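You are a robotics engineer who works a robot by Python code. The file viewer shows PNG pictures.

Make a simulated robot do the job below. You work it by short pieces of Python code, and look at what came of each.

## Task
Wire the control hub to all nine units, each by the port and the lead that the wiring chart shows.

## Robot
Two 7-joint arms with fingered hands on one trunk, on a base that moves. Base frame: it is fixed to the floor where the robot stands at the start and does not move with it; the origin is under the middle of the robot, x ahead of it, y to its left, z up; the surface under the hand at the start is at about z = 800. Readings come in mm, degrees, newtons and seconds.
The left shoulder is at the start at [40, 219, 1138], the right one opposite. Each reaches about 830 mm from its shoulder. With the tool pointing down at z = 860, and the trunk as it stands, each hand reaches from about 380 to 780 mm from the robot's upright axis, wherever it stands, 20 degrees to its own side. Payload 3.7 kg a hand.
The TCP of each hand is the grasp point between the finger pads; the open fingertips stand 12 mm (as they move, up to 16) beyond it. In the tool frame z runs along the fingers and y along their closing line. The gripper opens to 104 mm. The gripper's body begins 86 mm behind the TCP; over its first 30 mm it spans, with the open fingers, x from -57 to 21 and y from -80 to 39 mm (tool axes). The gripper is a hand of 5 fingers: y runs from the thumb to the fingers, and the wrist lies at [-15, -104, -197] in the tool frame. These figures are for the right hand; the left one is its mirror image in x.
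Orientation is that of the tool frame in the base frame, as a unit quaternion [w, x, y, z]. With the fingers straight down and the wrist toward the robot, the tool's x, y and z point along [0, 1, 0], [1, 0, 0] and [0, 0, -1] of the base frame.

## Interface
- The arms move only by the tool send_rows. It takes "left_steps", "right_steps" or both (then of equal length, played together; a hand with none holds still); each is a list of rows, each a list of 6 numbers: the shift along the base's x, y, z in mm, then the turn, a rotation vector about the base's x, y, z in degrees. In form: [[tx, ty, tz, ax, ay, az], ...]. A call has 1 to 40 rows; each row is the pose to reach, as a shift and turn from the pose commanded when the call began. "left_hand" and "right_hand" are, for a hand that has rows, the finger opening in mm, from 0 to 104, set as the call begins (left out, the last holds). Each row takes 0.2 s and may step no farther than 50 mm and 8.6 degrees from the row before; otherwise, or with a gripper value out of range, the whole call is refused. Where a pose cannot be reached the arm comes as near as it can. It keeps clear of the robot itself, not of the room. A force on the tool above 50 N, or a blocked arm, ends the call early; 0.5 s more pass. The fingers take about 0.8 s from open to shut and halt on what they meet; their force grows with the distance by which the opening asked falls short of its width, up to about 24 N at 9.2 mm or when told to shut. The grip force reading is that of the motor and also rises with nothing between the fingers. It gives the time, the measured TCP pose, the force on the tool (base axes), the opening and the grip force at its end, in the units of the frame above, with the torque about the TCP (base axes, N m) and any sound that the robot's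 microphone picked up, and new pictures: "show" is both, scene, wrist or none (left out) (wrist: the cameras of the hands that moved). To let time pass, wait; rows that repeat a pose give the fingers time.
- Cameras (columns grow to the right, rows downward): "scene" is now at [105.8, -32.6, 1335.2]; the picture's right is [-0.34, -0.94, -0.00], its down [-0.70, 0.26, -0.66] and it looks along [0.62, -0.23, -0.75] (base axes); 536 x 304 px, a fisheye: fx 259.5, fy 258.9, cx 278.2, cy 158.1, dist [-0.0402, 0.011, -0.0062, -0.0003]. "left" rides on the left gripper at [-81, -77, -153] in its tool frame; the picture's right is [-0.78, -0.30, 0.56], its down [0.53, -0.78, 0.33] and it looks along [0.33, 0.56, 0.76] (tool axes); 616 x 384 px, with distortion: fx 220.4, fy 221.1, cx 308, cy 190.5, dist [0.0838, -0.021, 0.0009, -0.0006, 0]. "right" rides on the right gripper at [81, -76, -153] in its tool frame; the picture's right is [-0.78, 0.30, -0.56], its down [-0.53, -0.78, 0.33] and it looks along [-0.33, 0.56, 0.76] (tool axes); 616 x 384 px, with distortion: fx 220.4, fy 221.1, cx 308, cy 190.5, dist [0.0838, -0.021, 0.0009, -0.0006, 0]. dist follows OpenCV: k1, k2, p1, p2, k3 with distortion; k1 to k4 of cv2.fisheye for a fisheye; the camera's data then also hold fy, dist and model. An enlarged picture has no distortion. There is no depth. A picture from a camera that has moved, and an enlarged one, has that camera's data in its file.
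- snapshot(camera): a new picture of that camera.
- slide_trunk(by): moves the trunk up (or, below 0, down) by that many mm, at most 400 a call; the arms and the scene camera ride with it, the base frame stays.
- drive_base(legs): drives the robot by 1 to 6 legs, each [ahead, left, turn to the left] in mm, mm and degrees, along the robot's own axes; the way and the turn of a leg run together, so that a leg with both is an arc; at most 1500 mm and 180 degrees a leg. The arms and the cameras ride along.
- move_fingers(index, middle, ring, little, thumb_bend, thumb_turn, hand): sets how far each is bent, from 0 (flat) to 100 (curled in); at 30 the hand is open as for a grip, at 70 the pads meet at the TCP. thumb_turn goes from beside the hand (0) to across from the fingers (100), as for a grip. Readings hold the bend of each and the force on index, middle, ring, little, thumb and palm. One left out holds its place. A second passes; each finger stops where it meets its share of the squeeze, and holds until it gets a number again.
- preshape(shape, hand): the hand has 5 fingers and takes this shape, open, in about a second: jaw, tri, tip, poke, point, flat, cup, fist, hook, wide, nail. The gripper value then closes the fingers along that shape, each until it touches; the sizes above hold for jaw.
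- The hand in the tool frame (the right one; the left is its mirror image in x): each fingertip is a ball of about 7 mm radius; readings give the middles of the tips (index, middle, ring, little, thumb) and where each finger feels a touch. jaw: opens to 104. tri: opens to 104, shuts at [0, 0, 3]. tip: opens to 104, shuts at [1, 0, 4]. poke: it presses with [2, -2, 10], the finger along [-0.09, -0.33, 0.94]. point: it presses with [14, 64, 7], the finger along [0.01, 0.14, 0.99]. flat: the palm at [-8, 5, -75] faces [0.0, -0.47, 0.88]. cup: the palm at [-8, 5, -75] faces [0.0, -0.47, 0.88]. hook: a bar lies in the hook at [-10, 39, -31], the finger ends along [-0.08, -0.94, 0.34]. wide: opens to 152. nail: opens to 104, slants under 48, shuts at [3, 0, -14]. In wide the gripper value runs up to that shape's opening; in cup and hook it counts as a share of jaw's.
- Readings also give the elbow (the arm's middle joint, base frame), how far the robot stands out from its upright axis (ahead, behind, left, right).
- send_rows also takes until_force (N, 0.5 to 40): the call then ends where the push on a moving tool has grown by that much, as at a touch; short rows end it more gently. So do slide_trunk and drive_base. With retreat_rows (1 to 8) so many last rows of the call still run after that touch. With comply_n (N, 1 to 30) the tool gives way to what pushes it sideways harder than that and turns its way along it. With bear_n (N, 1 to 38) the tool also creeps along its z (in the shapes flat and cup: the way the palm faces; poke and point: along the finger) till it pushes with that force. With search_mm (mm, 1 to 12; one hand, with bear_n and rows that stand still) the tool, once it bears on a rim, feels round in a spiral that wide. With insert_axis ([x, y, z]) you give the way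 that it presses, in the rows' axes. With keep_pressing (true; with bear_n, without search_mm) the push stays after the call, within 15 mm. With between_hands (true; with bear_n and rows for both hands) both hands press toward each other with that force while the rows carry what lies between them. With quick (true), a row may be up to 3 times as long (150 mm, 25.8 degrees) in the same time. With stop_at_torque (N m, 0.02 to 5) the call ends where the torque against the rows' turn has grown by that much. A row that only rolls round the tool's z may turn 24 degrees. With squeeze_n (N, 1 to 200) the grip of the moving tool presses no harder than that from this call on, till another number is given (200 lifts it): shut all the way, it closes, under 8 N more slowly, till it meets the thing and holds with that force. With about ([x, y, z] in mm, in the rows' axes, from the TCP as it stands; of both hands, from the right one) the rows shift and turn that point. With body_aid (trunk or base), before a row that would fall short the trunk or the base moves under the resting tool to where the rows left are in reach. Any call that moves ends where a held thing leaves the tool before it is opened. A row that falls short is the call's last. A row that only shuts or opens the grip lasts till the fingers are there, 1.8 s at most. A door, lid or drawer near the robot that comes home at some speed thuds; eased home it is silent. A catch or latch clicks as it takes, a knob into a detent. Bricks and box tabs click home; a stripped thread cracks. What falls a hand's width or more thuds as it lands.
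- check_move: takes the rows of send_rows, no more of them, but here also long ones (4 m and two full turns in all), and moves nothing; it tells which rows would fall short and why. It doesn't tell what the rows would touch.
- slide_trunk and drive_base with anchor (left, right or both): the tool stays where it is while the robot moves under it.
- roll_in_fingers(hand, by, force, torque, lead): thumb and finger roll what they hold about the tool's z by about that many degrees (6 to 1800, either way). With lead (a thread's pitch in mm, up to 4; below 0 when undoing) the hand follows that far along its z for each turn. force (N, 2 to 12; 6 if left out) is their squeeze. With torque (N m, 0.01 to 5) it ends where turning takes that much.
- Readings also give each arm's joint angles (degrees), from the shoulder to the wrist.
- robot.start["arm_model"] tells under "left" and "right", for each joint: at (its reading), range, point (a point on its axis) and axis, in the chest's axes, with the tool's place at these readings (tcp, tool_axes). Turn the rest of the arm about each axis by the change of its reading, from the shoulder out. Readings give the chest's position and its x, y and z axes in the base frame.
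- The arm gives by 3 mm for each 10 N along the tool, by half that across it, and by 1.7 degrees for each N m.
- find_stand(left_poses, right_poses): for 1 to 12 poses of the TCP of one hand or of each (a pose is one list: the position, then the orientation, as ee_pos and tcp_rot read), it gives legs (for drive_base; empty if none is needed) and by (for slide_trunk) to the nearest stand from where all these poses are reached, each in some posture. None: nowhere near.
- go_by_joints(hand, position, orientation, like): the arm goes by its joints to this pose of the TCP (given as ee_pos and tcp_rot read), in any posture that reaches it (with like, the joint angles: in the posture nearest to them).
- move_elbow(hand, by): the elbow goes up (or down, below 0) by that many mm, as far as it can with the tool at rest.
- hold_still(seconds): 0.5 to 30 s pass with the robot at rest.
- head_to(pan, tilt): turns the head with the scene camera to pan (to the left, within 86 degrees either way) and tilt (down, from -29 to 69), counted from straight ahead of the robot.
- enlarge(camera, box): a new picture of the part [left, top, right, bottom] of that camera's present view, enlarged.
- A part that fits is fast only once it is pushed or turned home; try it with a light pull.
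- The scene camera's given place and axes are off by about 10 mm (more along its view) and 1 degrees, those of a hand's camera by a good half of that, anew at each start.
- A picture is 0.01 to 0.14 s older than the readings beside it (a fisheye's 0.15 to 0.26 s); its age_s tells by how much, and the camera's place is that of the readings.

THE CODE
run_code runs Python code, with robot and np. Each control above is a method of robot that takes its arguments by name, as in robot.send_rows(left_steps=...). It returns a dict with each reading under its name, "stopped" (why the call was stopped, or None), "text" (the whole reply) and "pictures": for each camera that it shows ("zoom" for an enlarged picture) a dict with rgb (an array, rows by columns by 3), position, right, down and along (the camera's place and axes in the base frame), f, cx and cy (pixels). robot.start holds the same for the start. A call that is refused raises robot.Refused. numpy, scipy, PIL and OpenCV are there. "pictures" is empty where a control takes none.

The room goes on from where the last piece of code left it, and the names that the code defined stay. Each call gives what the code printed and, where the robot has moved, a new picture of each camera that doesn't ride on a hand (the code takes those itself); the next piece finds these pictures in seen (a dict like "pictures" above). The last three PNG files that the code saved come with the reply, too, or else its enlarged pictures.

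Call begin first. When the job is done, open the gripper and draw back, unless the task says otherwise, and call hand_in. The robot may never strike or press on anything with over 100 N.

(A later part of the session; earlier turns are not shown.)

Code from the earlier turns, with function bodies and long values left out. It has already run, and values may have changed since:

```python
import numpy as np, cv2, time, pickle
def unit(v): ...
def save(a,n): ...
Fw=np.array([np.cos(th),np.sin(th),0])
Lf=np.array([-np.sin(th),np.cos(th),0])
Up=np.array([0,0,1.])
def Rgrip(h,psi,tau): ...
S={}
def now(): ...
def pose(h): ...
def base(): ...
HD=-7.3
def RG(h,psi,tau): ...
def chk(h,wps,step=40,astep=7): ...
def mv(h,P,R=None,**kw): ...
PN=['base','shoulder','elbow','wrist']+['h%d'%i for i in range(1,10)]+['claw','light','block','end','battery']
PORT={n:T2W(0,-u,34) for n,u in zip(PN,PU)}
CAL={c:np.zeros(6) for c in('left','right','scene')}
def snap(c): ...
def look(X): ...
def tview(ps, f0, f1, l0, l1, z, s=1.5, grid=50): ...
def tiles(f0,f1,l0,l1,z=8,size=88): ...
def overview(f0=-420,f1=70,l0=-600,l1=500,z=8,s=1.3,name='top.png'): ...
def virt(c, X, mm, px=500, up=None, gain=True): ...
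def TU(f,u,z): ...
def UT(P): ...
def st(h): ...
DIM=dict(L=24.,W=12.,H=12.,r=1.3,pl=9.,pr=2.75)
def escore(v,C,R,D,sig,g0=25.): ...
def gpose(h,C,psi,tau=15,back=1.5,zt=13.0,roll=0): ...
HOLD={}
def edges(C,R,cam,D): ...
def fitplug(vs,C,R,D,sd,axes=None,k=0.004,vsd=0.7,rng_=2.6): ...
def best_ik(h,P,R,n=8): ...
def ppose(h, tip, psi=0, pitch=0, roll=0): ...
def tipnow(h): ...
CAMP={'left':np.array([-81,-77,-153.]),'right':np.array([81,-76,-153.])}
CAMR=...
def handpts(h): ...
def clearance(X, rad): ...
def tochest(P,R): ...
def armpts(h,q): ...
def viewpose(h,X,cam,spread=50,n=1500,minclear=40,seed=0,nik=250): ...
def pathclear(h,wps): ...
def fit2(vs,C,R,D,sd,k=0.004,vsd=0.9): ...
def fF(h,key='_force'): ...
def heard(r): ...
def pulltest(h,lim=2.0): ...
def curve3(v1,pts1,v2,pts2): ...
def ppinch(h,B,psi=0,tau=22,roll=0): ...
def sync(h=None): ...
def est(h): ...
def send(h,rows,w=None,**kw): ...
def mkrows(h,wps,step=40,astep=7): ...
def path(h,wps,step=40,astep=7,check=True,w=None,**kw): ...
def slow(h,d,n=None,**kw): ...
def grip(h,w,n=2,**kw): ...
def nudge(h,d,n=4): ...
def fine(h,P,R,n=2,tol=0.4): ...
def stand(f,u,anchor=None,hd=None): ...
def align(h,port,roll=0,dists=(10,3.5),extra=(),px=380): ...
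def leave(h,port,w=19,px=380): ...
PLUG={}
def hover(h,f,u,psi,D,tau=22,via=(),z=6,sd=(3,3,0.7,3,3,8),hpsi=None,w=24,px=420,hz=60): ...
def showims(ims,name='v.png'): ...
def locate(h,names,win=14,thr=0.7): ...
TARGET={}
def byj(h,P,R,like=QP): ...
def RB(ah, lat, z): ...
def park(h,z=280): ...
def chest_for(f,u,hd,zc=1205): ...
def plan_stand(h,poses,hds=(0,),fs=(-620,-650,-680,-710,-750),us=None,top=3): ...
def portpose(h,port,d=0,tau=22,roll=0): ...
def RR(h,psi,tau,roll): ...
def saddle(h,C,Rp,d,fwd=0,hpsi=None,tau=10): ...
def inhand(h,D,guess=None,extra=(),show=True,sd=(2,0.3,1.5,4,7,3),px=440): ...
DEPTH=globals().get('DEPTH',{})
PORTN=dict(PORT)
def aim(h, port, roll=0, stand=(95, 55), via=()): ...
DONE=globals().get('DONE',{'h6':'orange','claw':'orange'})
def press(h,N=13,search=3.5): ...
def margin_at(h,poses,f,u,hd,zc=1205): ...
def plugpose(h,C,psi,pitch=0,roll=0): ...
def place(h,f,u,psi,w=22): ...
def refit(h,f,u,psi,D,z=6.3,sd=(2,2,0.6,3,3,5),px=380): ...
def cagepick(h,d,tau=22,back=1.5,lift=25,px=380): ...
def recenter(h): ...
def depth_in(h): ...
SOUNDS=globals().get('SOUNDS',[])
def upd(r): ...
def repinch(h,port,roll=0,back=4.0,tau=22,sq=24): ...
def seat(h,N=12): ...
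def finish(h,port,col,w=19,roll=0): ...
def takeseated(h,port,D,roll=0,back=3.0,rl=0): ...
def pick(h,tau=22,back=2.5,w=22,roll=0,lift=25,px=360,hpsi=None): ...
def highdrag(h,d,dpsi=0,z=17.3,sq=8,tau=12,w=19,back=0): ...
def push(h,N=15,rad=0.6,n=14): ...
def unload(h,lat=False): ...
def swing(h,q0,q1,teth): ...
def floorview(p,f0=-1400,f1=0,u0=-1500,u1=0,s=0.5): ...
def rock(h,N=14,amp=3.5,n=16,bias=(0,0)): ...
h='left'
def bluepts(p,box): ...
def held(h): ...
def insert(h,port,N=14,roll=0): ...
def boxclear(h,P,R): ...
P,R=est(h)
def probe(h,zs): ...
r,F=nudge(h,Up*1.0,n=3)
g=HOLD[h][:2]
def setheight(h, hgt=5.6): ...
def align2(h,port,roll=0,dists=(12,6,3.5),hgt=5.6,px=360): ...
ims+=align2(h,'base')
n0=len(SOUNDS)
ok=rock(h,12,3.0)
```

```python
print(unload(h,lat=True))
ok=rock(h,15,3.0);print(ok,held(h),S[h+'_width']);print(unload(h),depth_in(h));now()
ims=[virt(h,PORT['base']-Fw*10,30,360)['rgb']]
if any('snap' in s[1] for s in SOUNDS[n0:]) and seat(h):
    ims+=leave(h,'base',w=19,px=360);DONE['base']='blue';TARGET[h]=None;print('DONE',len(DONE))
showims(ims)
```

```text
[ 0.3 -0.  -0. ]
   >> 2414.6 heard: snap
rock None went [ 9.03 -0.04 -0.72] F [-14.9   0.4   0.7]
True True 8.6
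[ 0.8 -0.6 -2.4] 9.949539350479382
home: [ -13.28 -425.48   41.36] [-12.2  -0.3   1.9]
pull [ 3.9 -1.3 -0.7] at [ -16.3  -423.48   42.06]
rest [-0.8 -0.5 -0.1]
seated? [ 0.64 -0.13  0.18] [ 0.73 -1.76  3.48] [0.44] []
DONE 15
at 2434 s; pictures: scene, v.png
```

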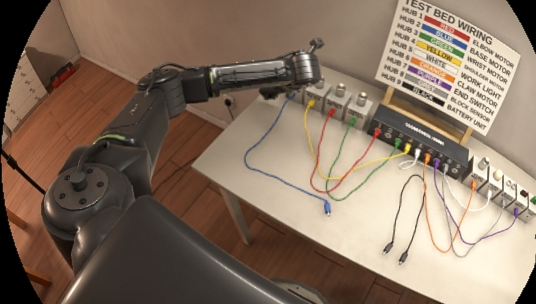

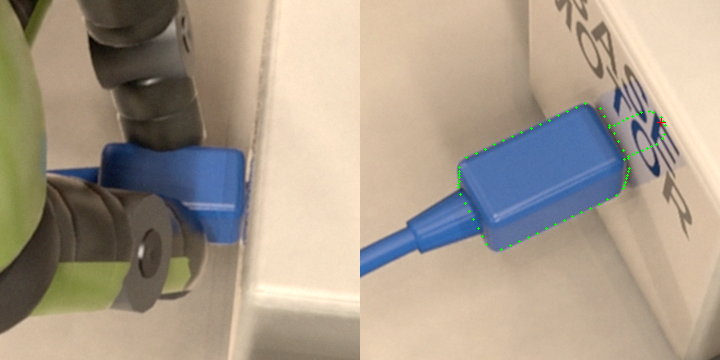

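```python
def insert(h,port,N=15,roll=0):
    n0=len(SOUNDS);snapped=lambda:any('snap' in s[1] for s in SOUNDS[n0:]);ims=[]
    r=send(h,[[0]*6]*9,bear_n=4,insert_axis=Fw.tolist());d=depth_in(h);print('first touch, depth',round(d,1),fF(h))
    for k in range(3):
        if snapped(): return True,ims
        if not held(h): print('LOST');return False,ims
        rock(h,N if k else 12,3.0)
        if snapped(): return True,ims
        if not held(h): print('LOST');return False,ims
        F=unload(h,lat=True);d=depth_in(h);print('unload',F,'depth',round(d,1))
        if d<3 and not snapped(): print('not in the hole');return False,ims
    return snapped(),ims
mv(h,TU(-150,-400,170),RG(h,-15,22),step=25)
save(tview(tiles(-380,-150,0,350,6),-380,-150,0,350,6,2.4),'top.png')
blue2=TU(-283,-160,6.3)
o=plan_stand(h,[gpose(h,blue2,-143,22),(gpose(h,blue2,-143,22)[0]+Up*110,RG(h,-143,22))],hds=(0,),fs=(-645,-700,-750,-800),us=np.arange(-200,300,50),top=5)
```

```text
30 -700 -50 0 [[52, 48, -78, 95, 95, -43, -15], [54, 51, -64, 106, 92, -58, -3]]
30 -700 0 0 [[49, 54, -74, 94, 102, -46, -25], [52, 57, -60, 105, 99, -60, -11]]
30 -750 -100 0 [[56, 36, -78, 83, 95, -45, -15], [60, 39, -67, 94, 91, -59, -2]]
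30 -750 -50 0 [[55, 42, -76, 83, 100, -47, -22], [58, 45, -63, 94, 96, -61, -9]]
30 -750 -150 0 [[58, 30, -81, 81, 91, -43, -8], [61, 32, -69, 92, 86, -58, 4]]
at 2435 s; pictures: scene, top.png
```

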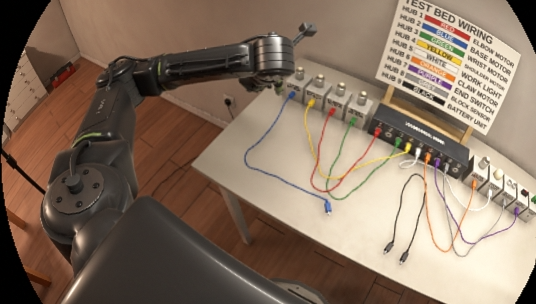

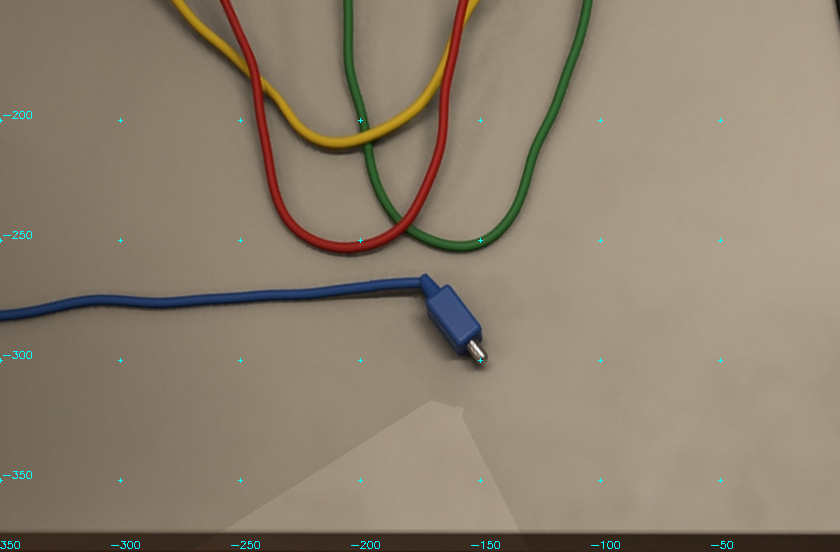

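```python
mv(h,TU(-220,-330,220),RG(h,-60,22),step=30)
stand(-715,-10,hd=HD);look(TU(-220,-160,0))
P,R=gpose(h,blue2,-143,22)
byj(h,P+Up*170+Fw*20,R,like=[52,55,-62,108,95,-62,-8]);now();st(h)
ims=hover(h,-283,-160,-145,DIM,z=6.3,sd=(4,4,0.7,5,3,10),px=360);showims(ims+[snap(h)['rgb']])
```

```text
base [-718.78   -9.18] 0.1
left fuz [-260.39 -161.6   183.16] F [0.1, 0.7, 0.6] w 18.5 gf 0.1 ff [0.0, 0.0, 0.0, 0.0, 0.0, 0.0] q [ 62  51 -56  99 101 -71  -7]
plug at [-283.96 -161.35    5.28] [-141.54   -0.16   -5.32] [0.63] clear (56, 444)
left fuz [-263.48 -173.76   72.96] F [0.3, -0.1, -0.5] w 22.1 gf 0.1 ff [0.1, 0.1, 0.0, 0.0, 0.1, 0.1] q [ 50  50 -57  92  98 -63 -20]
at 2445 s; pictures: scene, v.png
```

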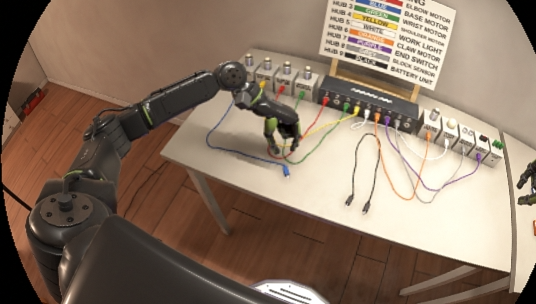

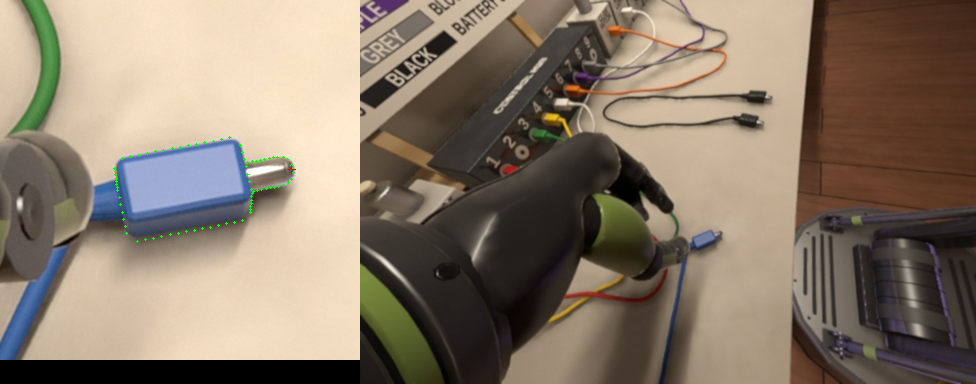

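```python
ims=pick(h,back=3,w=22,roll=2,lift=30);print('ray shift',setheight(h));showims(ims)
wps=[(TU(-275,-165,120),RG(h,-130,22)),(TU(-235,-150,160),RG(h,-80,22))]
path(h,wps,step=15,astep=5,until_force=4);now();st(h)
```

```text
down at z 12.1 [ 0.7 -0.3  3. ]
width 8.9 [10.5, 0.0, 0.1, 0.0, 11.7, 0.0]
in hand: pinch [-2.8  0.6  5.2] angles [-143.5    0.6    2.5] tip [-304.4 -149.8   35.4] [0.75] depth +0.7 
ray shift -2.6
left fuz [-234.65 -151.15  158.86] F [0.7, -0.4, -0.2] w 8.2 gf 11.0 ff [9.2, 0.0, 0.0, 0.1, 9.4, 0.0] q [ 51  50 -55 123  41 -75  80]
at 2461 s; pictures: scene, v.png
```

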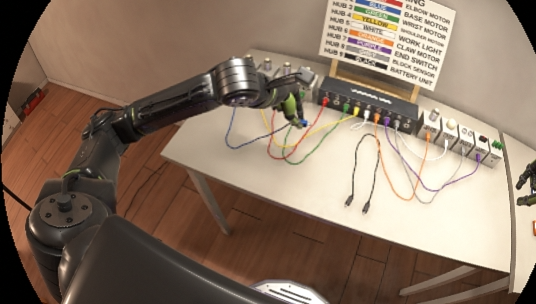

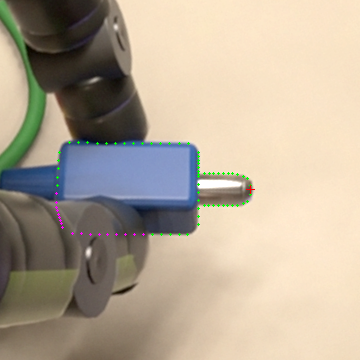

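```python
stand(-645,225,anchor=h,hd=HD);now();st(h);look(TU(-150,-150,0))
path(h,[(TU(-190,-120,150),RG(h,-35,22)),(TU(-145,-105,110),RG(h,-5,22))],step=15,astep=5,until_force=4);now();st(h)
ims=inhand(h,DIM,show=False,px=360,sd=(2.5,0.3,1.5,6,8,6));setheight(h);showims(ims+[snap(h)['rgb']])
```

```text
base [-641.04  223.78] -0.0
left fuz [-235.66 -151.15  159.36] F [0.1, 0.4, 0.5] w 7.1 gf 11.1 ff [9.4, 0.0, 0.1, 0.1, 9.4, 0.0] q [ 34 101 -51 121  81 -30  46]
left fuz [-143.93 -105.82  108.66] F [-0.7, 0.8, 0.3] w 7.6 gf 11.0 ff [9.7, 0.1, 0.0, 0.0, 9.6, 0.1] q [  47   49  -54  112   22 -112  132]
in hand: pinch [-4.1  0.6  1.8] angles [-4.6  1.2  3.2] tip [-116.8 -101.4  104.8] [0.64] depth -0.3
at 2474 s; pictures: scene, v.png
```

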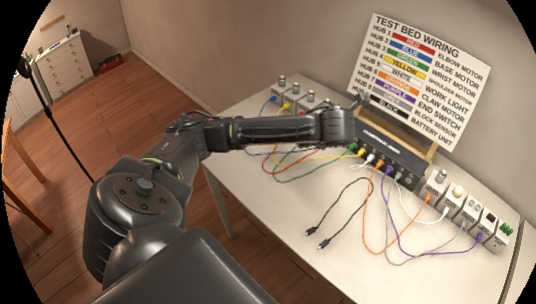

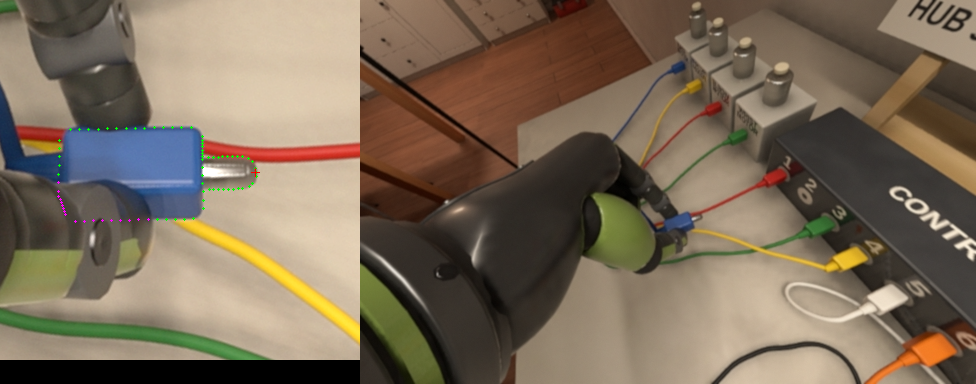

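```python
def aim2(h,port,roll=0,stand=((80,30),(52,22)),d_end=22):
    PORT.update(PORTN);TARGET[h]=port;res=[]
    for k,(d,up) in enumerate(stand):
        P,R=ppose(h,PORT[port]-Fw*d+Up*up,roll=roll)
        r=path(h,[(P,R)],step=10,astep=4,until_force=4.5)
        if r['stopped']: raise RuntimeError('stopped on the way')
        for j in range(2):
            now();out,ims=locate(h,[port])
            if port in out and np.abs(out[port][:2]).max()<6: res.append(out[port][:2])
            upd(robot.hold_still(seconds=0.5))
    if res:
        e=np.mean(res,axis=0);print('shift',e)
        for n in PN: PORT[n]=PORTN[n]+Fw*e[0]-Lf*e[1]
    r=path(h,[ppose(h,PORT[port]-Fw*(d_end+6)+Up*14,roll=roll),ppose(h,PORT[port]-Fw*d_end+Up*1,roll=roll)],step=6,astep=3,until_force=4.5)
    if r['stopped']: raise RuntimeError('stopped on the way')
    now();st(h);ims=inhand(h,HOLD[h][2],show=False,px=360,sd=(1.5,0.3,1.2,4,6,6));setheight(h);return ims
ims=aim2(h,'h2',roll=3)
ims+=align2(h,'h2',roll=3);r,F=nudge(h,np.zeros(3),n=4);print(F);showims(ims)
```

```text
holes {'h2': [-1.4, -1.2]}
holes {'h2': [-1.5, -1.0]}
holes {'h2': [-1.3, 0.5]}
holes {'h2': [-1.2, 0.6]}
shift [-1.36 -0.26]
left fuz [ -50.28 -103.58   43.06] F [0.3, 0.5, -0.7] w 7.6 gf 10.9 ff [9.7, 0.0, 0.1, 0.1, 9.5, 0.0] q [  52   33  -59   80   14 -100  129]
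in hand: pinch [-3.2  1.4  2.7] angles [-0.7 -0.1  5.7] tip [ -24.5 -100.5   37.3] [0.67] depth +2.5 
in hand: pinch [-5.3  1.7  4.8] angles [-0.1  0.3  7.4] tip [ -12.7 -100.9   36.4] [0.65] depth +0.8 
in hand: pinch [-2.8 -0.7  4.5] angles [1.9 0.3 6.9] tip [ -10.6 -104.8   37.6] [0.56] depth -3.1 
in hand: pinch [-4.7 -0.   3.1] angles [-0.5  0.9  7.3] tip [  -5.6 -102.8   36.7] [0.6] depth -0.9 
tip minus port [-3.52 -0.37  0.01] tips in tool [[-24.2, -4.0, 15.5], [-22.5, -0.7, 14.7], [-24.4, -1.1, 15.1]]
TCP [ -33.02 -104.51   42.19] [ -33.8  -104.58   41.76]
[-0.  -0.1 -0.2]
at 2490 s; pictures: scene, v.png
```

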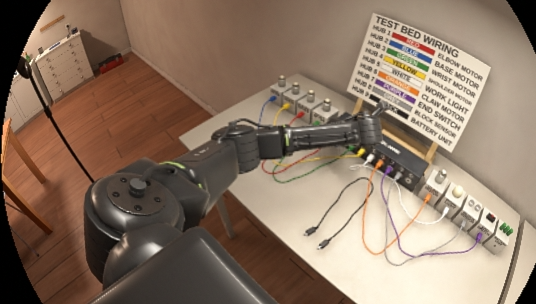

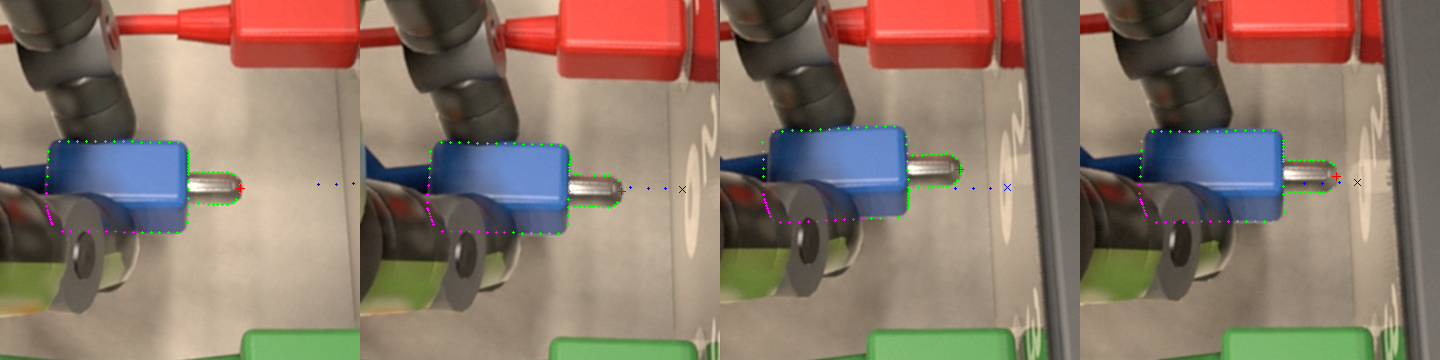

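```python
slow(h,-Lf*0.8,n=2)
ims=finish(h,'h2','blue',w=17,roll=3);showims(ims)
```

```text
first touch, depth 4.8 [-2.3 -0.4 -0.4]
rock None went [ 4.3  -3.33 -0.4 ] F [-11.7  -0.8   2. ]
unload [ 1.   1.2 -0.7] depth 6.1
   >> 2503.1 heard: snap
rock None went [8.26 0.36 0.2 ] F [-14.3   1.   -0.1]
home: [ -16.62 -104.65   42.06] [-11.9   0.8   0.5]
pull [ 2.8  0.4 -1.8] at [ -17.7  -103.34   42.16]
rest [ 0.6 -0.3 -0.5]
seated? [ 1.45 -0.11 -0.11] [-1.82 -0.23  4.22] [0.37] []
DONE 16
at 2518 s; pictures: scene, v.png
```

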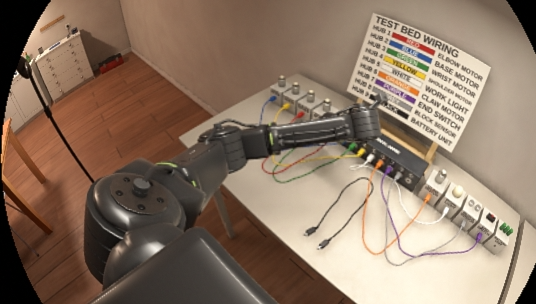

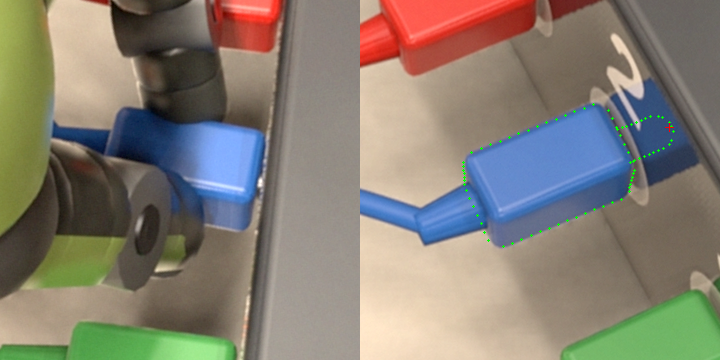

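```python
mv(h,TU(-170,-110,200),RG(h,-25,22),step=25)
byj('left',RB(370,300,300),Rgrip('left',base()[2]-85,10),like=[40,58,0,134,71,-110,48]);now();st('left')
look(TU(-180,100,0));overview(-400,80,-620,540,5,1.3)
blk1=TU(-303,18,6.3);blk2=TU(-309,66,6.3)
for hh in ('left','right'):
    print(hh);o=plan_stand(hh,[gpose(hh,blk2,178 if hh=='right' else -182,22),gpose(hh,blk1,172 if hh=='right' else -188,22)],hds=(0,),fs=(-680,-730,-780,-830),us=np.arange(-300,400,50),top=4)
```

```text
left fuz [-272.05  -77.07  300.06] F [0.3, 0.7, 0.1] w 15.7 gf 0.1 ff [0.0, 0.0, 0.1, 0.0, 0.0, 0.1] q [ 35  73   0 135  79 -96  53]
left
30 -680 200 0 [[52, 42, -73, 86, 106, -72, -53], [51, 43, -70, 81, 107, -81, -63]]
30 -680 250 0 [[50, 47, -70, 85, 108, -76, -59], [50, 47, -67, 78, 108, -85, -69]]
30 -680 150 0 [[54, 36, -77, 86, 105, -68, -48], [54, 38, -74, 82, 106, -77, -58]]
30 -680 100 0 [[56, 29, -80, 84, 103, -65, -43], [56, 32, -77, 81, 105, -73, -53]]
right
30 -680 150 0 [[60, 14, -86, 76, 101, -57, -32], [61, 7, -88, 72, 99, -51, -24]]
30 -680 100 0 [[58, 21, -84, 81, 101, -59, -35], [60, 16, -87, 79, 99, -52, -26]]
30 -680 50 0 [[57, 29, -81, 85, 102, -61, -38], [58, 24, -84, 84, 99, -54, -29]]
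30 -730 50 0 [[59, 23, -79, 71, 106, -67, -46], [60, 18, -81, 69, 104, -60, -38]]
at 2524 s; pictures: scene, top.png
```

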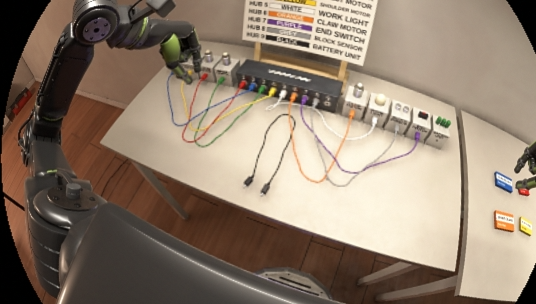

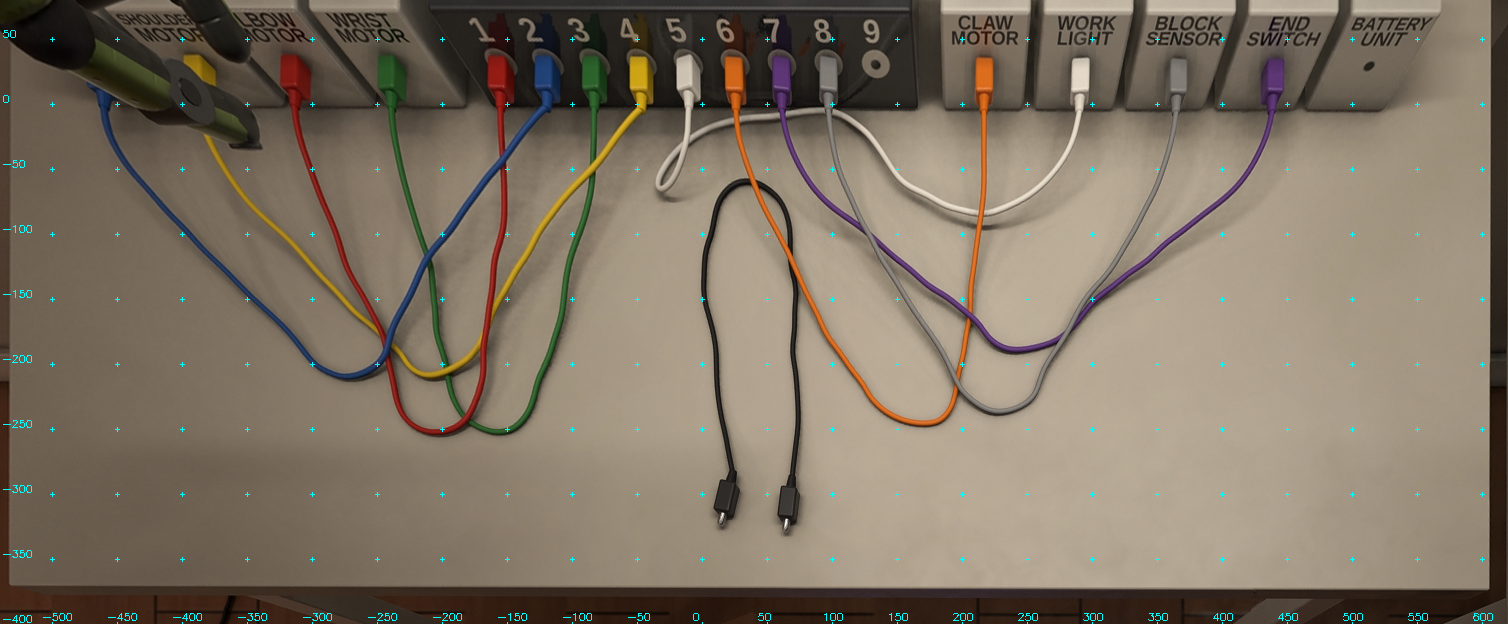

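```python
stand(-700,20,hd=HD);look(TU(-200,100,0))
h='right';print(S['right_shape'])
P,R=gpose(h,blk1,172,22)
byj(h,P+Up*200+Fw*20,R,like=[62,28,-70,100,99,-68,-25]);now();st(h)
ims=hover(h,-303,18,172,DIM,z=6.3,sd=(4,4,0.7,5,3,8),px=360);showims(ims+[virt(h,PLUG[h][0],34,360)['rgb'],snap(h)['rgb']])
```

```text
base [-700.24   22.27] 0.4
tip
right fuz [-279.35   19.29  211.46] F [0.3, -0.3, -0.4] w 20.7 gf 0.1 ff [0.0, 0.0, 0.1, 0.0, 0.0, 0.0] q [ 73  26 -64  89 106 -80 -15]
plug at [-302.68   20.36    5.67] [166.64  -0.07  -0.88] [0.69] clear (56, 256)
right fuz [-280.11   19.76   73.86] F [0.3, -0.8, 0.2] w 24.5 gf 0.0 ff [0.0, 0.1, 0.1, 0.1, 0.0, 0.0] q [ 60  26 -69  84  99 -70 -27]
at 2534 s; pictures: scene, v.png
```

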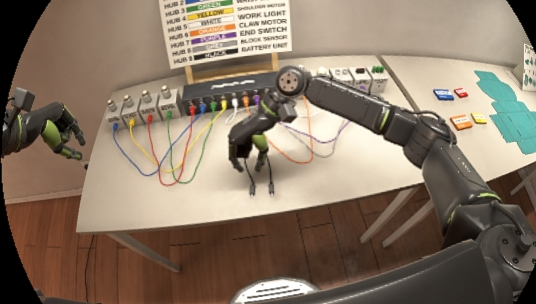

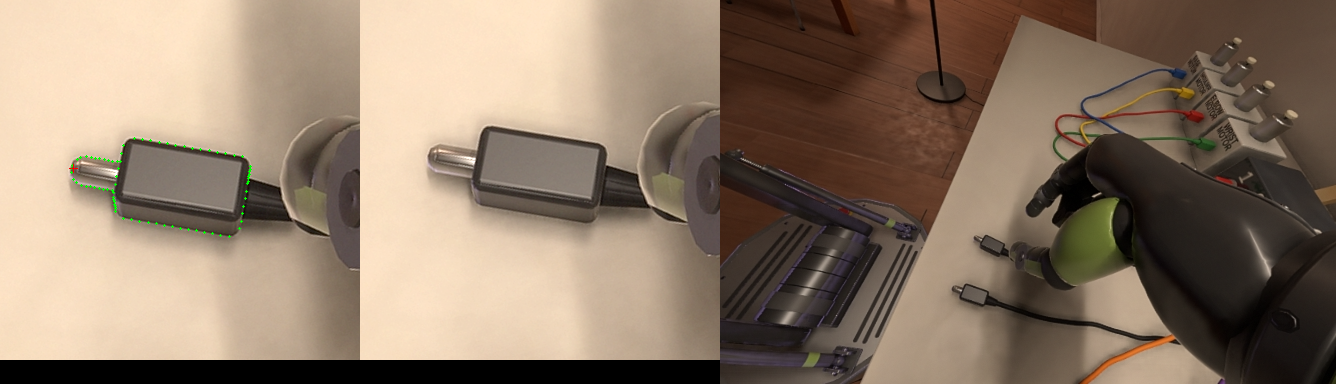

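```python
ims=pick(h,back=4,w=22,roll=-1.5,lift=30);print('ray shift',setheight(h))
path(h,[(TU(-280,-10,120),RG(h,160,24)),(TU(-215,-70,250),RG(h,130,30))],step=15,astep=5,until_force=4);now();st(h)
im=snap('scene')['rgb'];showims(ims+[snap(h)['rgb']])
```

```text
down at z 13.1 [-0.8  0.7  2.9]
width 9.1 [10.0, 0.0, 0.1, 0.1, 10.4, 0.1]
in hand: pinch [-3.8  0.   4.5] angles [164.3   1.6  -4. ] tip [-324.7   13.3   35.5] [0.73] depth +0.2 
ray shift -1.2
right fuz [-214.54  -70.41  249.36] F [0.1, -0.9, 0.4] w 8.5 gf 10.9 ff [10.3, 0.0, 0.0, 0.1, 10.2, 0.0] q [ 76  19 -65  89  82 -64  35]
at 2554 s; pictures: scene, v.png
```

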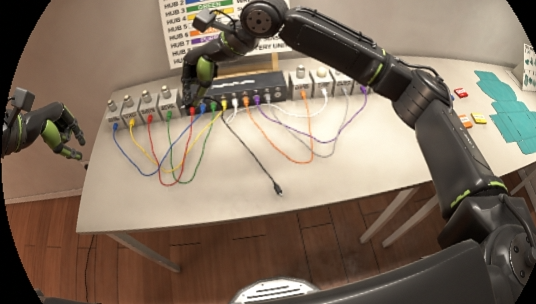

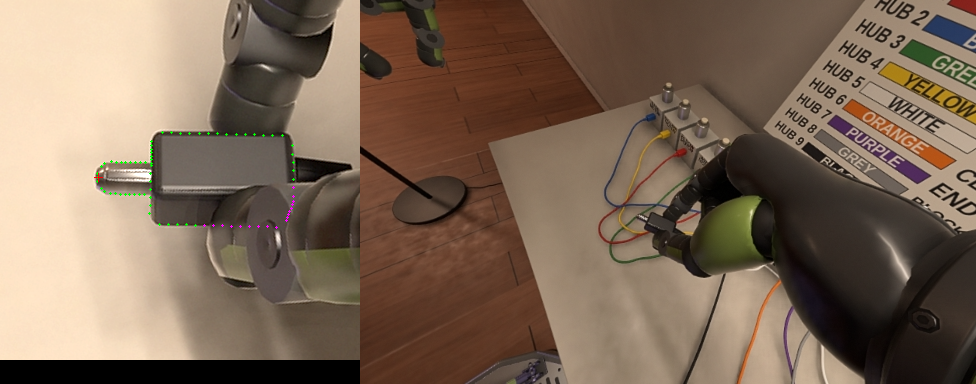

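```python
path(h,[(TU(-235,20,390),RG(h,110,40)),(TU(-270,250,430),RG(h,70,42))],step=18,astep=4,until_force=4);now();st(h)
im1=snap('scene')['rgb']
stand(-700,190,hd=HD);now();st(h);look(TU(-240,330,80));showims([im1,snap(h)['rgb']])
```

```text
right fuz [-270.47  250.92  430.16] F [-0.4, -0.5, 0.1] w 8.2 gf 11.3 ff [10.0, 0.0, 0.0, 0.0, 10.1, 0.0] q [ 85  74 -43 124  87 -79  86]
base [-697.75  186.2 ] 0.1
right fuz [-270.39  416.99  431.46] F [1.0, -0.6, 0.5] w 8.2 gf 10.7 ff [10.0, 0.0, 0.1, 0.0, 10.0, 0.0] q [ 85  74 -43 124  87 -79  86]
at 2575 s; pictures: scene, v.png
```

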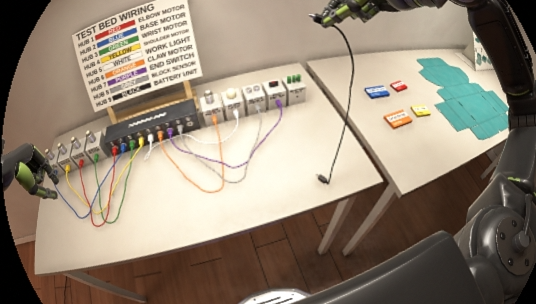

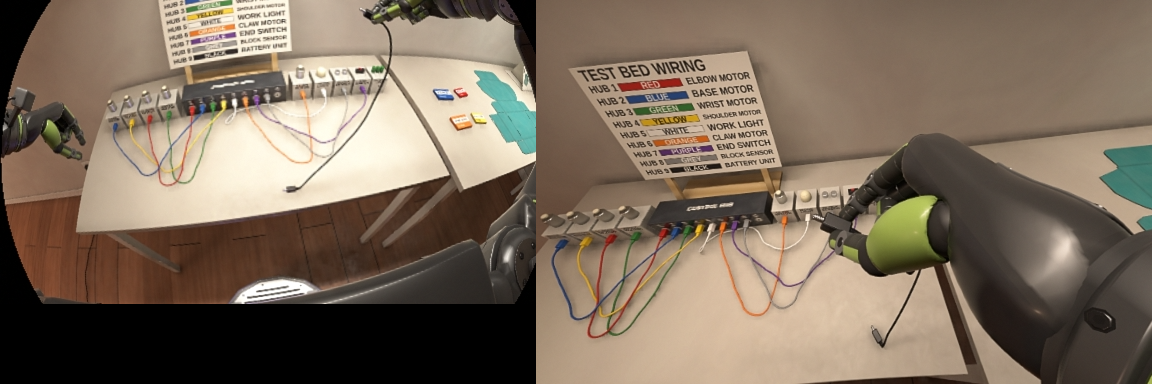

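```python
path(h,[(TU(-190,480,330),RG(h,35,32)),(TU(-140,497,170),RG(h,10,22))],step=15,astep=4,until_force=4);now();st(h)
stand(-645,185,anchor=h,hd=HD);now();st(h);look(TU(-200,380,0))
ims=inhand(h,DIM,show=False,px=360,sd=(2.5,0.3,1.5,6,8,6));setheight(h);showims(ims+[snap(h)['rgb']])
P,R=ppose(h,PORT['battery']-Fw*80+Up*30);P2,R2=ppose(h,PORT['battery']+Fw*9);print(chk(h,[(P,R),(P2,R2)],12,4))
```

```text
right fuz [-139.76  495.6   170.76] F [-0.5, 0.6, 0.0] w 8.2 gf 11.2 ff [10.1, 0.0, 0.0, 0.0, 10.0, 0.0] q [  70   47  -70  102   36 -106  130]
base [-647.73  182.94] 0.1
right fuz [-140.22  494.95  169.96] F [0.3, 0.9, -0.4] w 8.2 gf 10.9 ff [9.9, 0.0, 0.0, 0.1, 9.9, 0.1] q [  68   53  -70  115   38 -110  136]
in hand: pinch [-5.8  0.1  2.1] angles [ 7.2  1.1 -4.5] tip [-111.7  492.3  165.1] [0.74] depth -1.0 
every row is in reach
at 2592 s; pictures: scene, v.png
```

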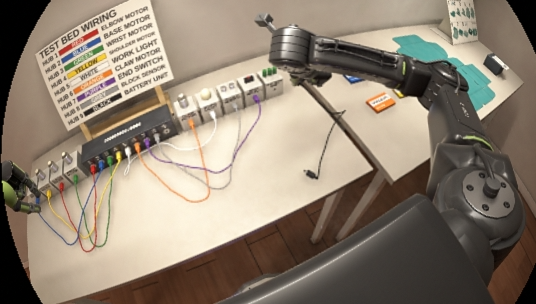

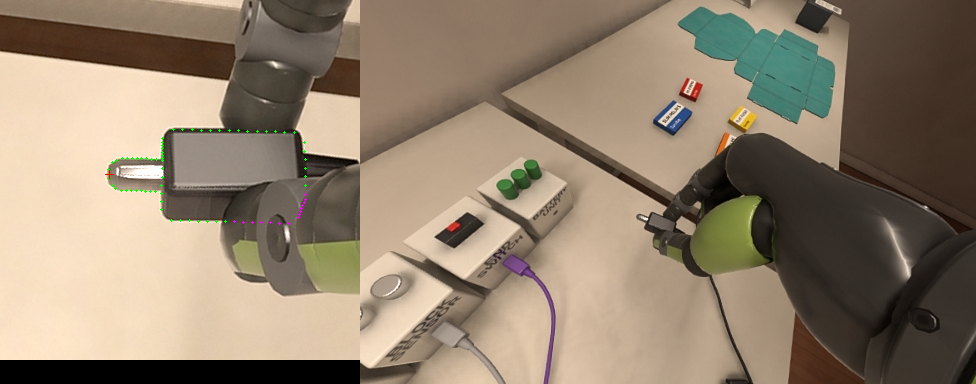

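```python
ims=aim2(h,'battery',roll=0,stand=((80,22),(52,12)))
ims+=align2(h,'battery',roll=0,hgt=6.0);r,F=nudge(h,np.zeros(3),n=4);print(F);showims(ims)
```

```text
holes {'battery': [1.8, -0.1]}
holes {'battery': [1.7, -0.3]}
holes {'battery': [0.0, 0.4]}
holes {'battery': [0.1, 0.3]}
shift [0.94 0.09]
right fuz [-51.84 493.58  42.76] F [-0.4, -0.6, -0.3] w 8.2 gf 10.7 ff [10.0, 0.0, 0.0, 0.1, 10.0, 0.1] q [ 62  37 -76  81  29 -94 138]
in hand: pinch [-5.7  0.2  2.2] angles [ 0.3  0.2 -4.2] tip [-23.1 494.3  37.5] [0.68] depth -0.4 
in hand: pinch [-6.6 -0.7  2. ] angles [ 1.3 -0.8 -2.7] tip [-12.5 494.2  36.6] [0.65] depth +1.8 
in hand: pinch [-6.5 -0.6  1.2] angles [-1.6  0.9 -5.9] tip [ -7.6 496.2  37.2] [0.61] depth +0.8 
in hand: pinch [-6.9 -1.   3.5] angles [ 2.  -1.3 -3. ] tip [ -5.2 494.6  36.2] [0.63] depth +1.3 
tip minus port [-3.65 -0.31  0.07] tips in tool [[25.4, 1.1, 16.4], [25.4, 2.5, 15.8], [25.7, 0.2, 16.6]]
TCP [-34.37 495.53  42.85] [-34.93 495.95  43.56]
[-0.   0.3 -0. ]
at 2610 s; pictures: scene, v.png
```

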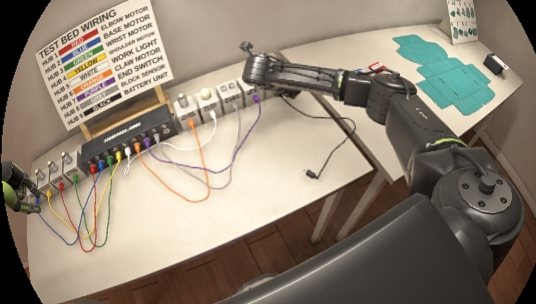

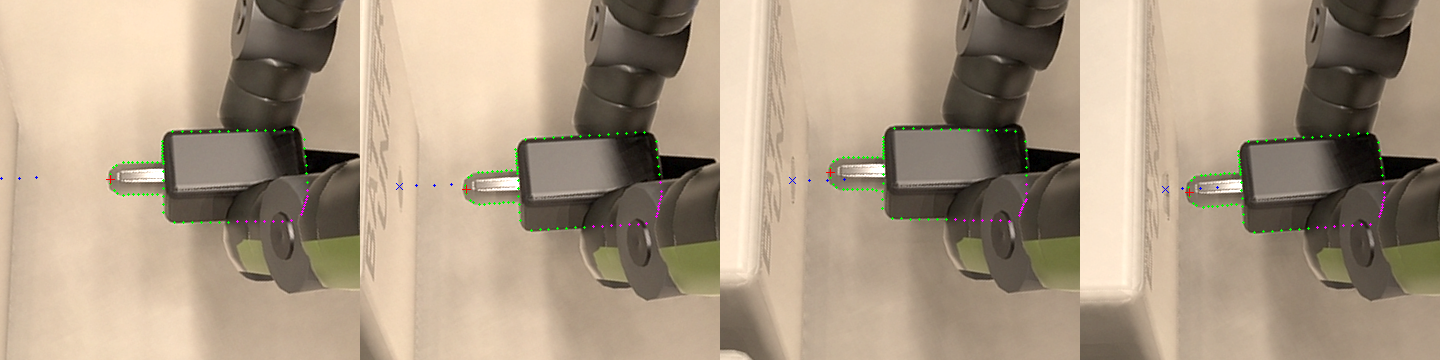

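```python
slow(h,Lf*0.5-Up*0.6,n=2)
ims=finish(h,'battery','black',w=19,roll=0);showims(ims)
```

```text
first touch, depth 3.3 [-2.6  0.3 -0.9]
rock None went [ 4.34  0.18 -1.3 ] F [-12.3   1.7   0.2]
unload [ 0.6  0.1 -0.6] depth 4.5
   >> 2623.5 heard: snap
rock None went [10.03 -0.04  0.26] F [-13.5  -0.4  -0.4]
home: [-20.13 495.21  42.46] [-13.4  -0.2  -0.6]
pull [ 3.1 -0.4 -3.2] at [-20.41 494.44  42.06]
rest [ 0.5  0.5 -0.8]
seated? [-0.4  -1.07 -0.42] [-1.15  0.4  -0.89] [0.45] []
DONE 17
at 2639 s; pictures: scene, v.png
```

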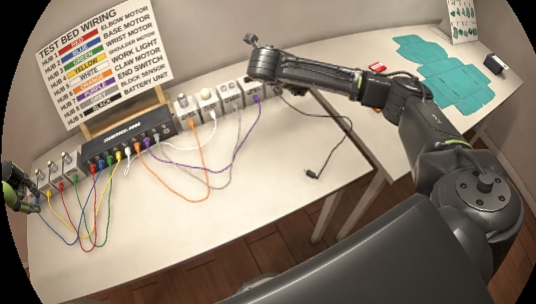

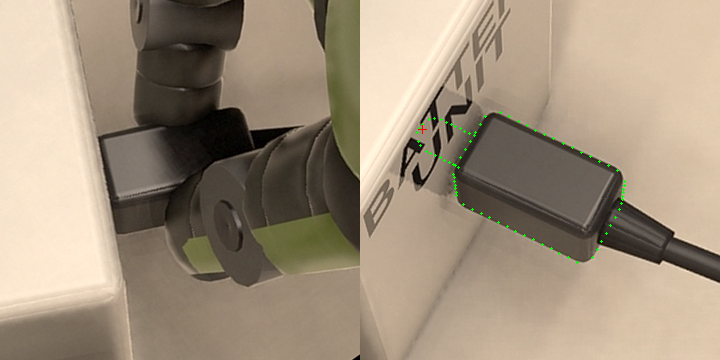

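```python
mv(h,TU(-150,510,180),RG(h,25,22),step=25)
save(tview(tiles(-380,-150,-680,-280,6),-380,-150,-680,-280,6,2.2),'top.png')
```

```text
at 2641 s; pictures: scene, top.png
```

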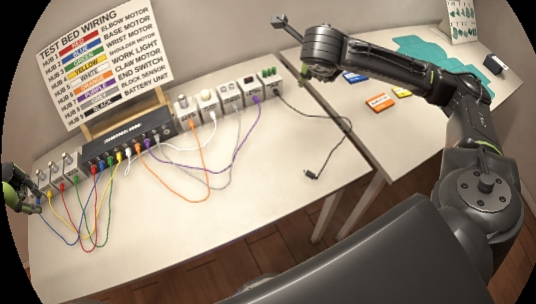

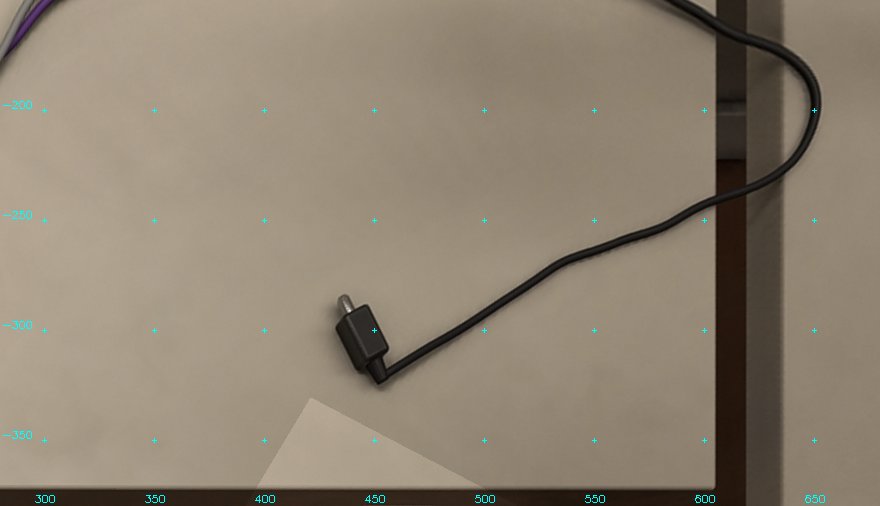

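```python
blk2=TU(-303,444,6.3)
o=plan_stand(h,[gpose(h,blk2,25,22),(gpose(h,blk2,25,22)[0]+Up*110-Fw*20,RG(h,25,22))],hds=(0,),fs=(-700,-750,-800,-850),us=np.arange(-100,300,50),top=3)
stand(o[0][2],o[0][3],anchor=h,hd=HD);now();st(h);look(TU(-220,380,0))
ims=hover(h,-303,444,25,DIM,z=6.3,sd=(4,4,0.7,5,3,10),px=360);showims(ims+[virt(h,PLUG[h][0],50,360)['rgb']])
```

```text
30 -800 0 0 [[21, 64, -43, 99, 19, -63, 115], [23, 76, -35, 114, 32, -73, 112]]
30 -850 50 0 [[30, 53, -46, 92, 16, -69, 111], [35, 61, -40, 108, 27, -83, 107]]
30 -850 0 0 [[29, 57, -45, 88, 20, -62, 108], [32, 66, -38, 103, 31, -75, 104]]
base [-800.8     4.93] 0.5
right fuz [-151.18  511.38  180.06] F [-0.6, 0.2, 1.1] w 17.0 gf 0.0 ff [0.0, 0.1, 0.1, 0.0, 0.1, 0.1] q [ 71  54 -61  64  43 -68  83]
plug at [-304.33  444.15    6.36] [26.47  0.34 -0.91] [0.71] clear (56, 576)
right fuz [-324.49  452.6    71.66] F [-0.5, 0.3, 0.7] w 22.0 gf 0.0 ff [0.1, 0.0, 0.1, 0.1, 0.0, 0.1] q [ 43  79 -64 111  31 -66 121]
at 2650 s; pictures: scene, v.png
```

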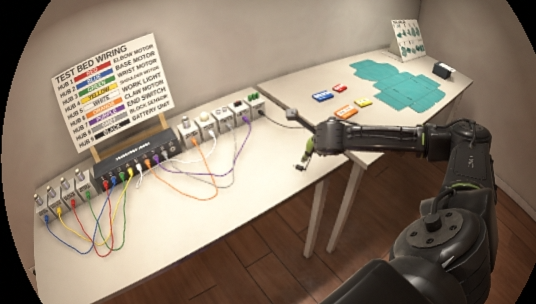

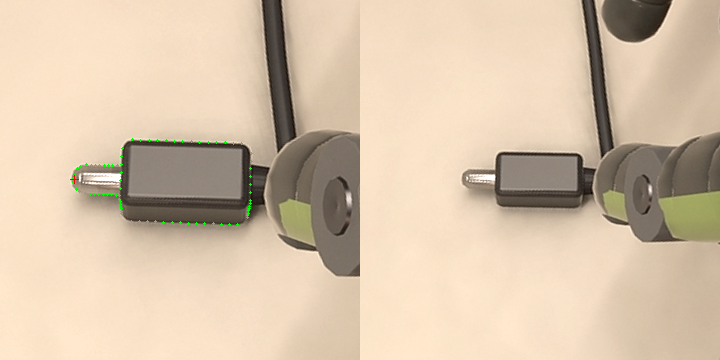

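```python
ims=pick(h,back=1.5,w=22,roll=-1.5,lift=30);print('ray shift',setheight(h,6.0));showims(ims)
path(h,[(TU(-290,420,130),RG(h,28,22)),(TU(-235,260,170),RG(h,25,22))],step=15,astep=4,until_force=4);now();st(h)
stand(-645,-170,anchor=h,hd=HD);now();st(h);look(TU(-180,250,0))
```

```text
down at z 12.6 [-0.5 -0.3  4.2]
width 6.2 [23.9, 0.0, 0.0, 0.0, 25.7, 0.1]
in hand: pinch [-1.  -0.3  4. ] angles [27.4 -2.7 -4. ] tip [-285.5  433.6   34. ] [0.74] depth +1.0 
ray shift -0.2
right fuz [-235.04  259.82  169.26] F [1.4, -0.1, 0.6] w 5.7 gf 10.5 ff [10.7, 0.0, 0.0, 0.1, 10.8, 0.0] q [  66   45  -65  106   32 -101  120]
base [-647.66 -169.42] 0.6
right fuz [-236.61  260.28  168.76] F [0.1, -0.2, -0.5] w 6.1 gf 10.9 ff [11.5, 0.0, 0.0, 0.0, 11.3, 0.1] q [ 51  94 -61 131  42 -74 120]
at 2679 s; pictures: scene, v.png
```

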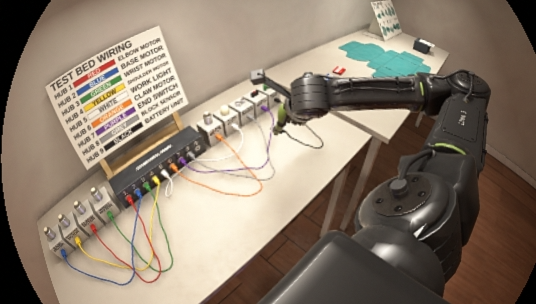

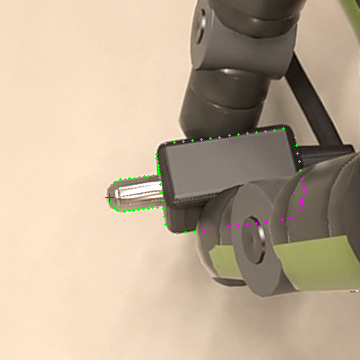

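```python
ims=inhand(h,DIM,show=False,px=400,sd=(2.5,0.5,2,6,8,8));P,R=pose(h);C=P+R@HOLD[h][0]
for k in ('left','scene'):
    try: ims.append(virt(k,C,36,400)['rgb'])
    except Exception as e: print(k,e)
ws=[]
for i in range(4): upd(robot.hold_still(seconds=0.5));ws.append((S[h+'_width'],np.array(S[h+'_fingertips'])[[0,4]].tolist()))
print(ws);showims(ims)
```

```text
in hand: pinch [0.  0.1 2.8] angles [22.7 -0.2 -4.2] tip [-215.7  250.7  163.4] [0.75] depth -0.5 
left 'NoneType' object is not subscriptable
[(5.9, [[0.9, 9.7, 4.0], [-0.1, -12.3, 2.3]]), (5.9, [[0.9, 9.7, 4.0], [-0.1, -12.3, 2.3]]), (6.1, [[2.6, 10.3, 3.7], [1.2, -11.8, 2.5]]), (6.1, [[2.6, 10.3, 3.7], [1.2, -11.8, 2.5]])]
at 2681 s; pictures: scene, v.png
```

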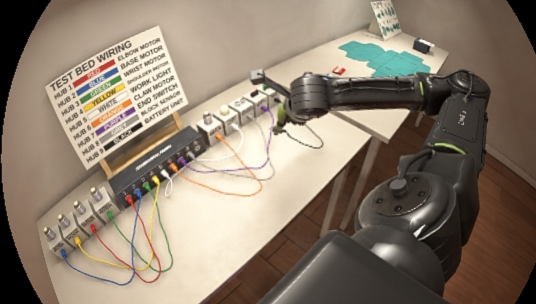

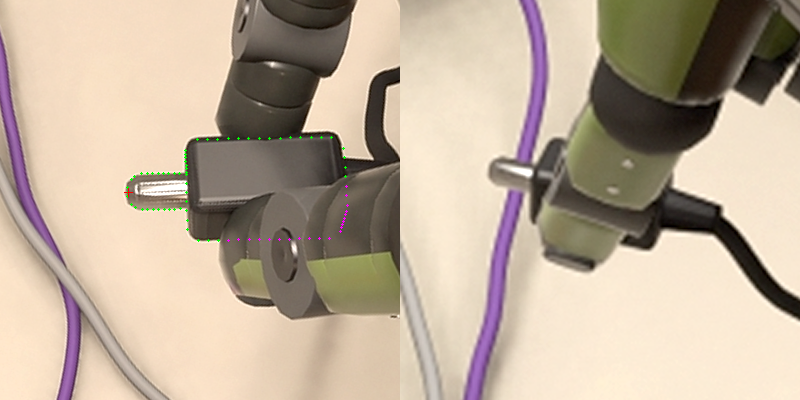

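```python
setheight(h,6.0)
path(h,[(TU(-150,150,120),RG(h,5,22))],step=15,astep=4,until_force=4);now();st(h);look(TU(-120,200,0))
ims=aim2(h,'h9',roll=3,stand=((80,30),(52,20)))
ims+=align2(h,'h9',roll=3,hgt=5.8);r,F=nudge(h,np.zeros(3),n=4);print(F);showims(ims)
```

```text
right fuz [-149.19  149.89  120.06] F [0.7, 0.4, 0.2] w 7.1 gf 11.4 ff [11.0, 0.0, 0.0, 0.0, 10.9, 0.1] q [  55   52  -63  114   30 -111  138]
holes {'h9': [1.1, -1.7]}
holes {'h9': [1.7, -1.3]}
holes {'h9': [1.3, 0.2]}
holes {'h9': [1.5, 0.1]}
shift [ 1.39 -0.67]
right fuz [-45.13 137.15  43.96] F [-0.5, -0.4, -0.3] w 6.5 gf 11.1 ff [10.7, 0.0, 0.0, 0.0, 10.6, 0.1] q [ 57  37 -67  82  25 -94 135]
in hand: pinch [0.8 0.4 3.4] angles [ 2.  -0.5 -0.3] tip [-21.4 135.7  37.9] [0.7] depth -0.7 
in hand: pinch [-0.5  0.5  4. ] angles [ 0.3  0.1 -0.6] tip [-11.1 135.3  36.5] [0.68] depth -1.1 
in hand: pinch [-1.3 -0.9  1.6] angles [-0.4  0.3 -3.5] tip [ -6.5 136.6  37.6] [0.68] depth +2.0 
in hand: pinch [-0.9  0.1  2.4] angles [-0.6  0.4 -2.9] tip [ -2.9 137.   36.7] [0.69] depth +0.8 
tip minus port [-3.39  0.42 -0.23] tips in tool [[20.8, -0.2, 15.3], [21.5, -0.4, 15.5], [21.2, 0.4, 15.3]]
TCP [-28.67 137.01  42.05] [-28.5  137.74  41.36]
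[-0.1 -0.   0. ]
at 2706 s; pictures: scene, v.png
```

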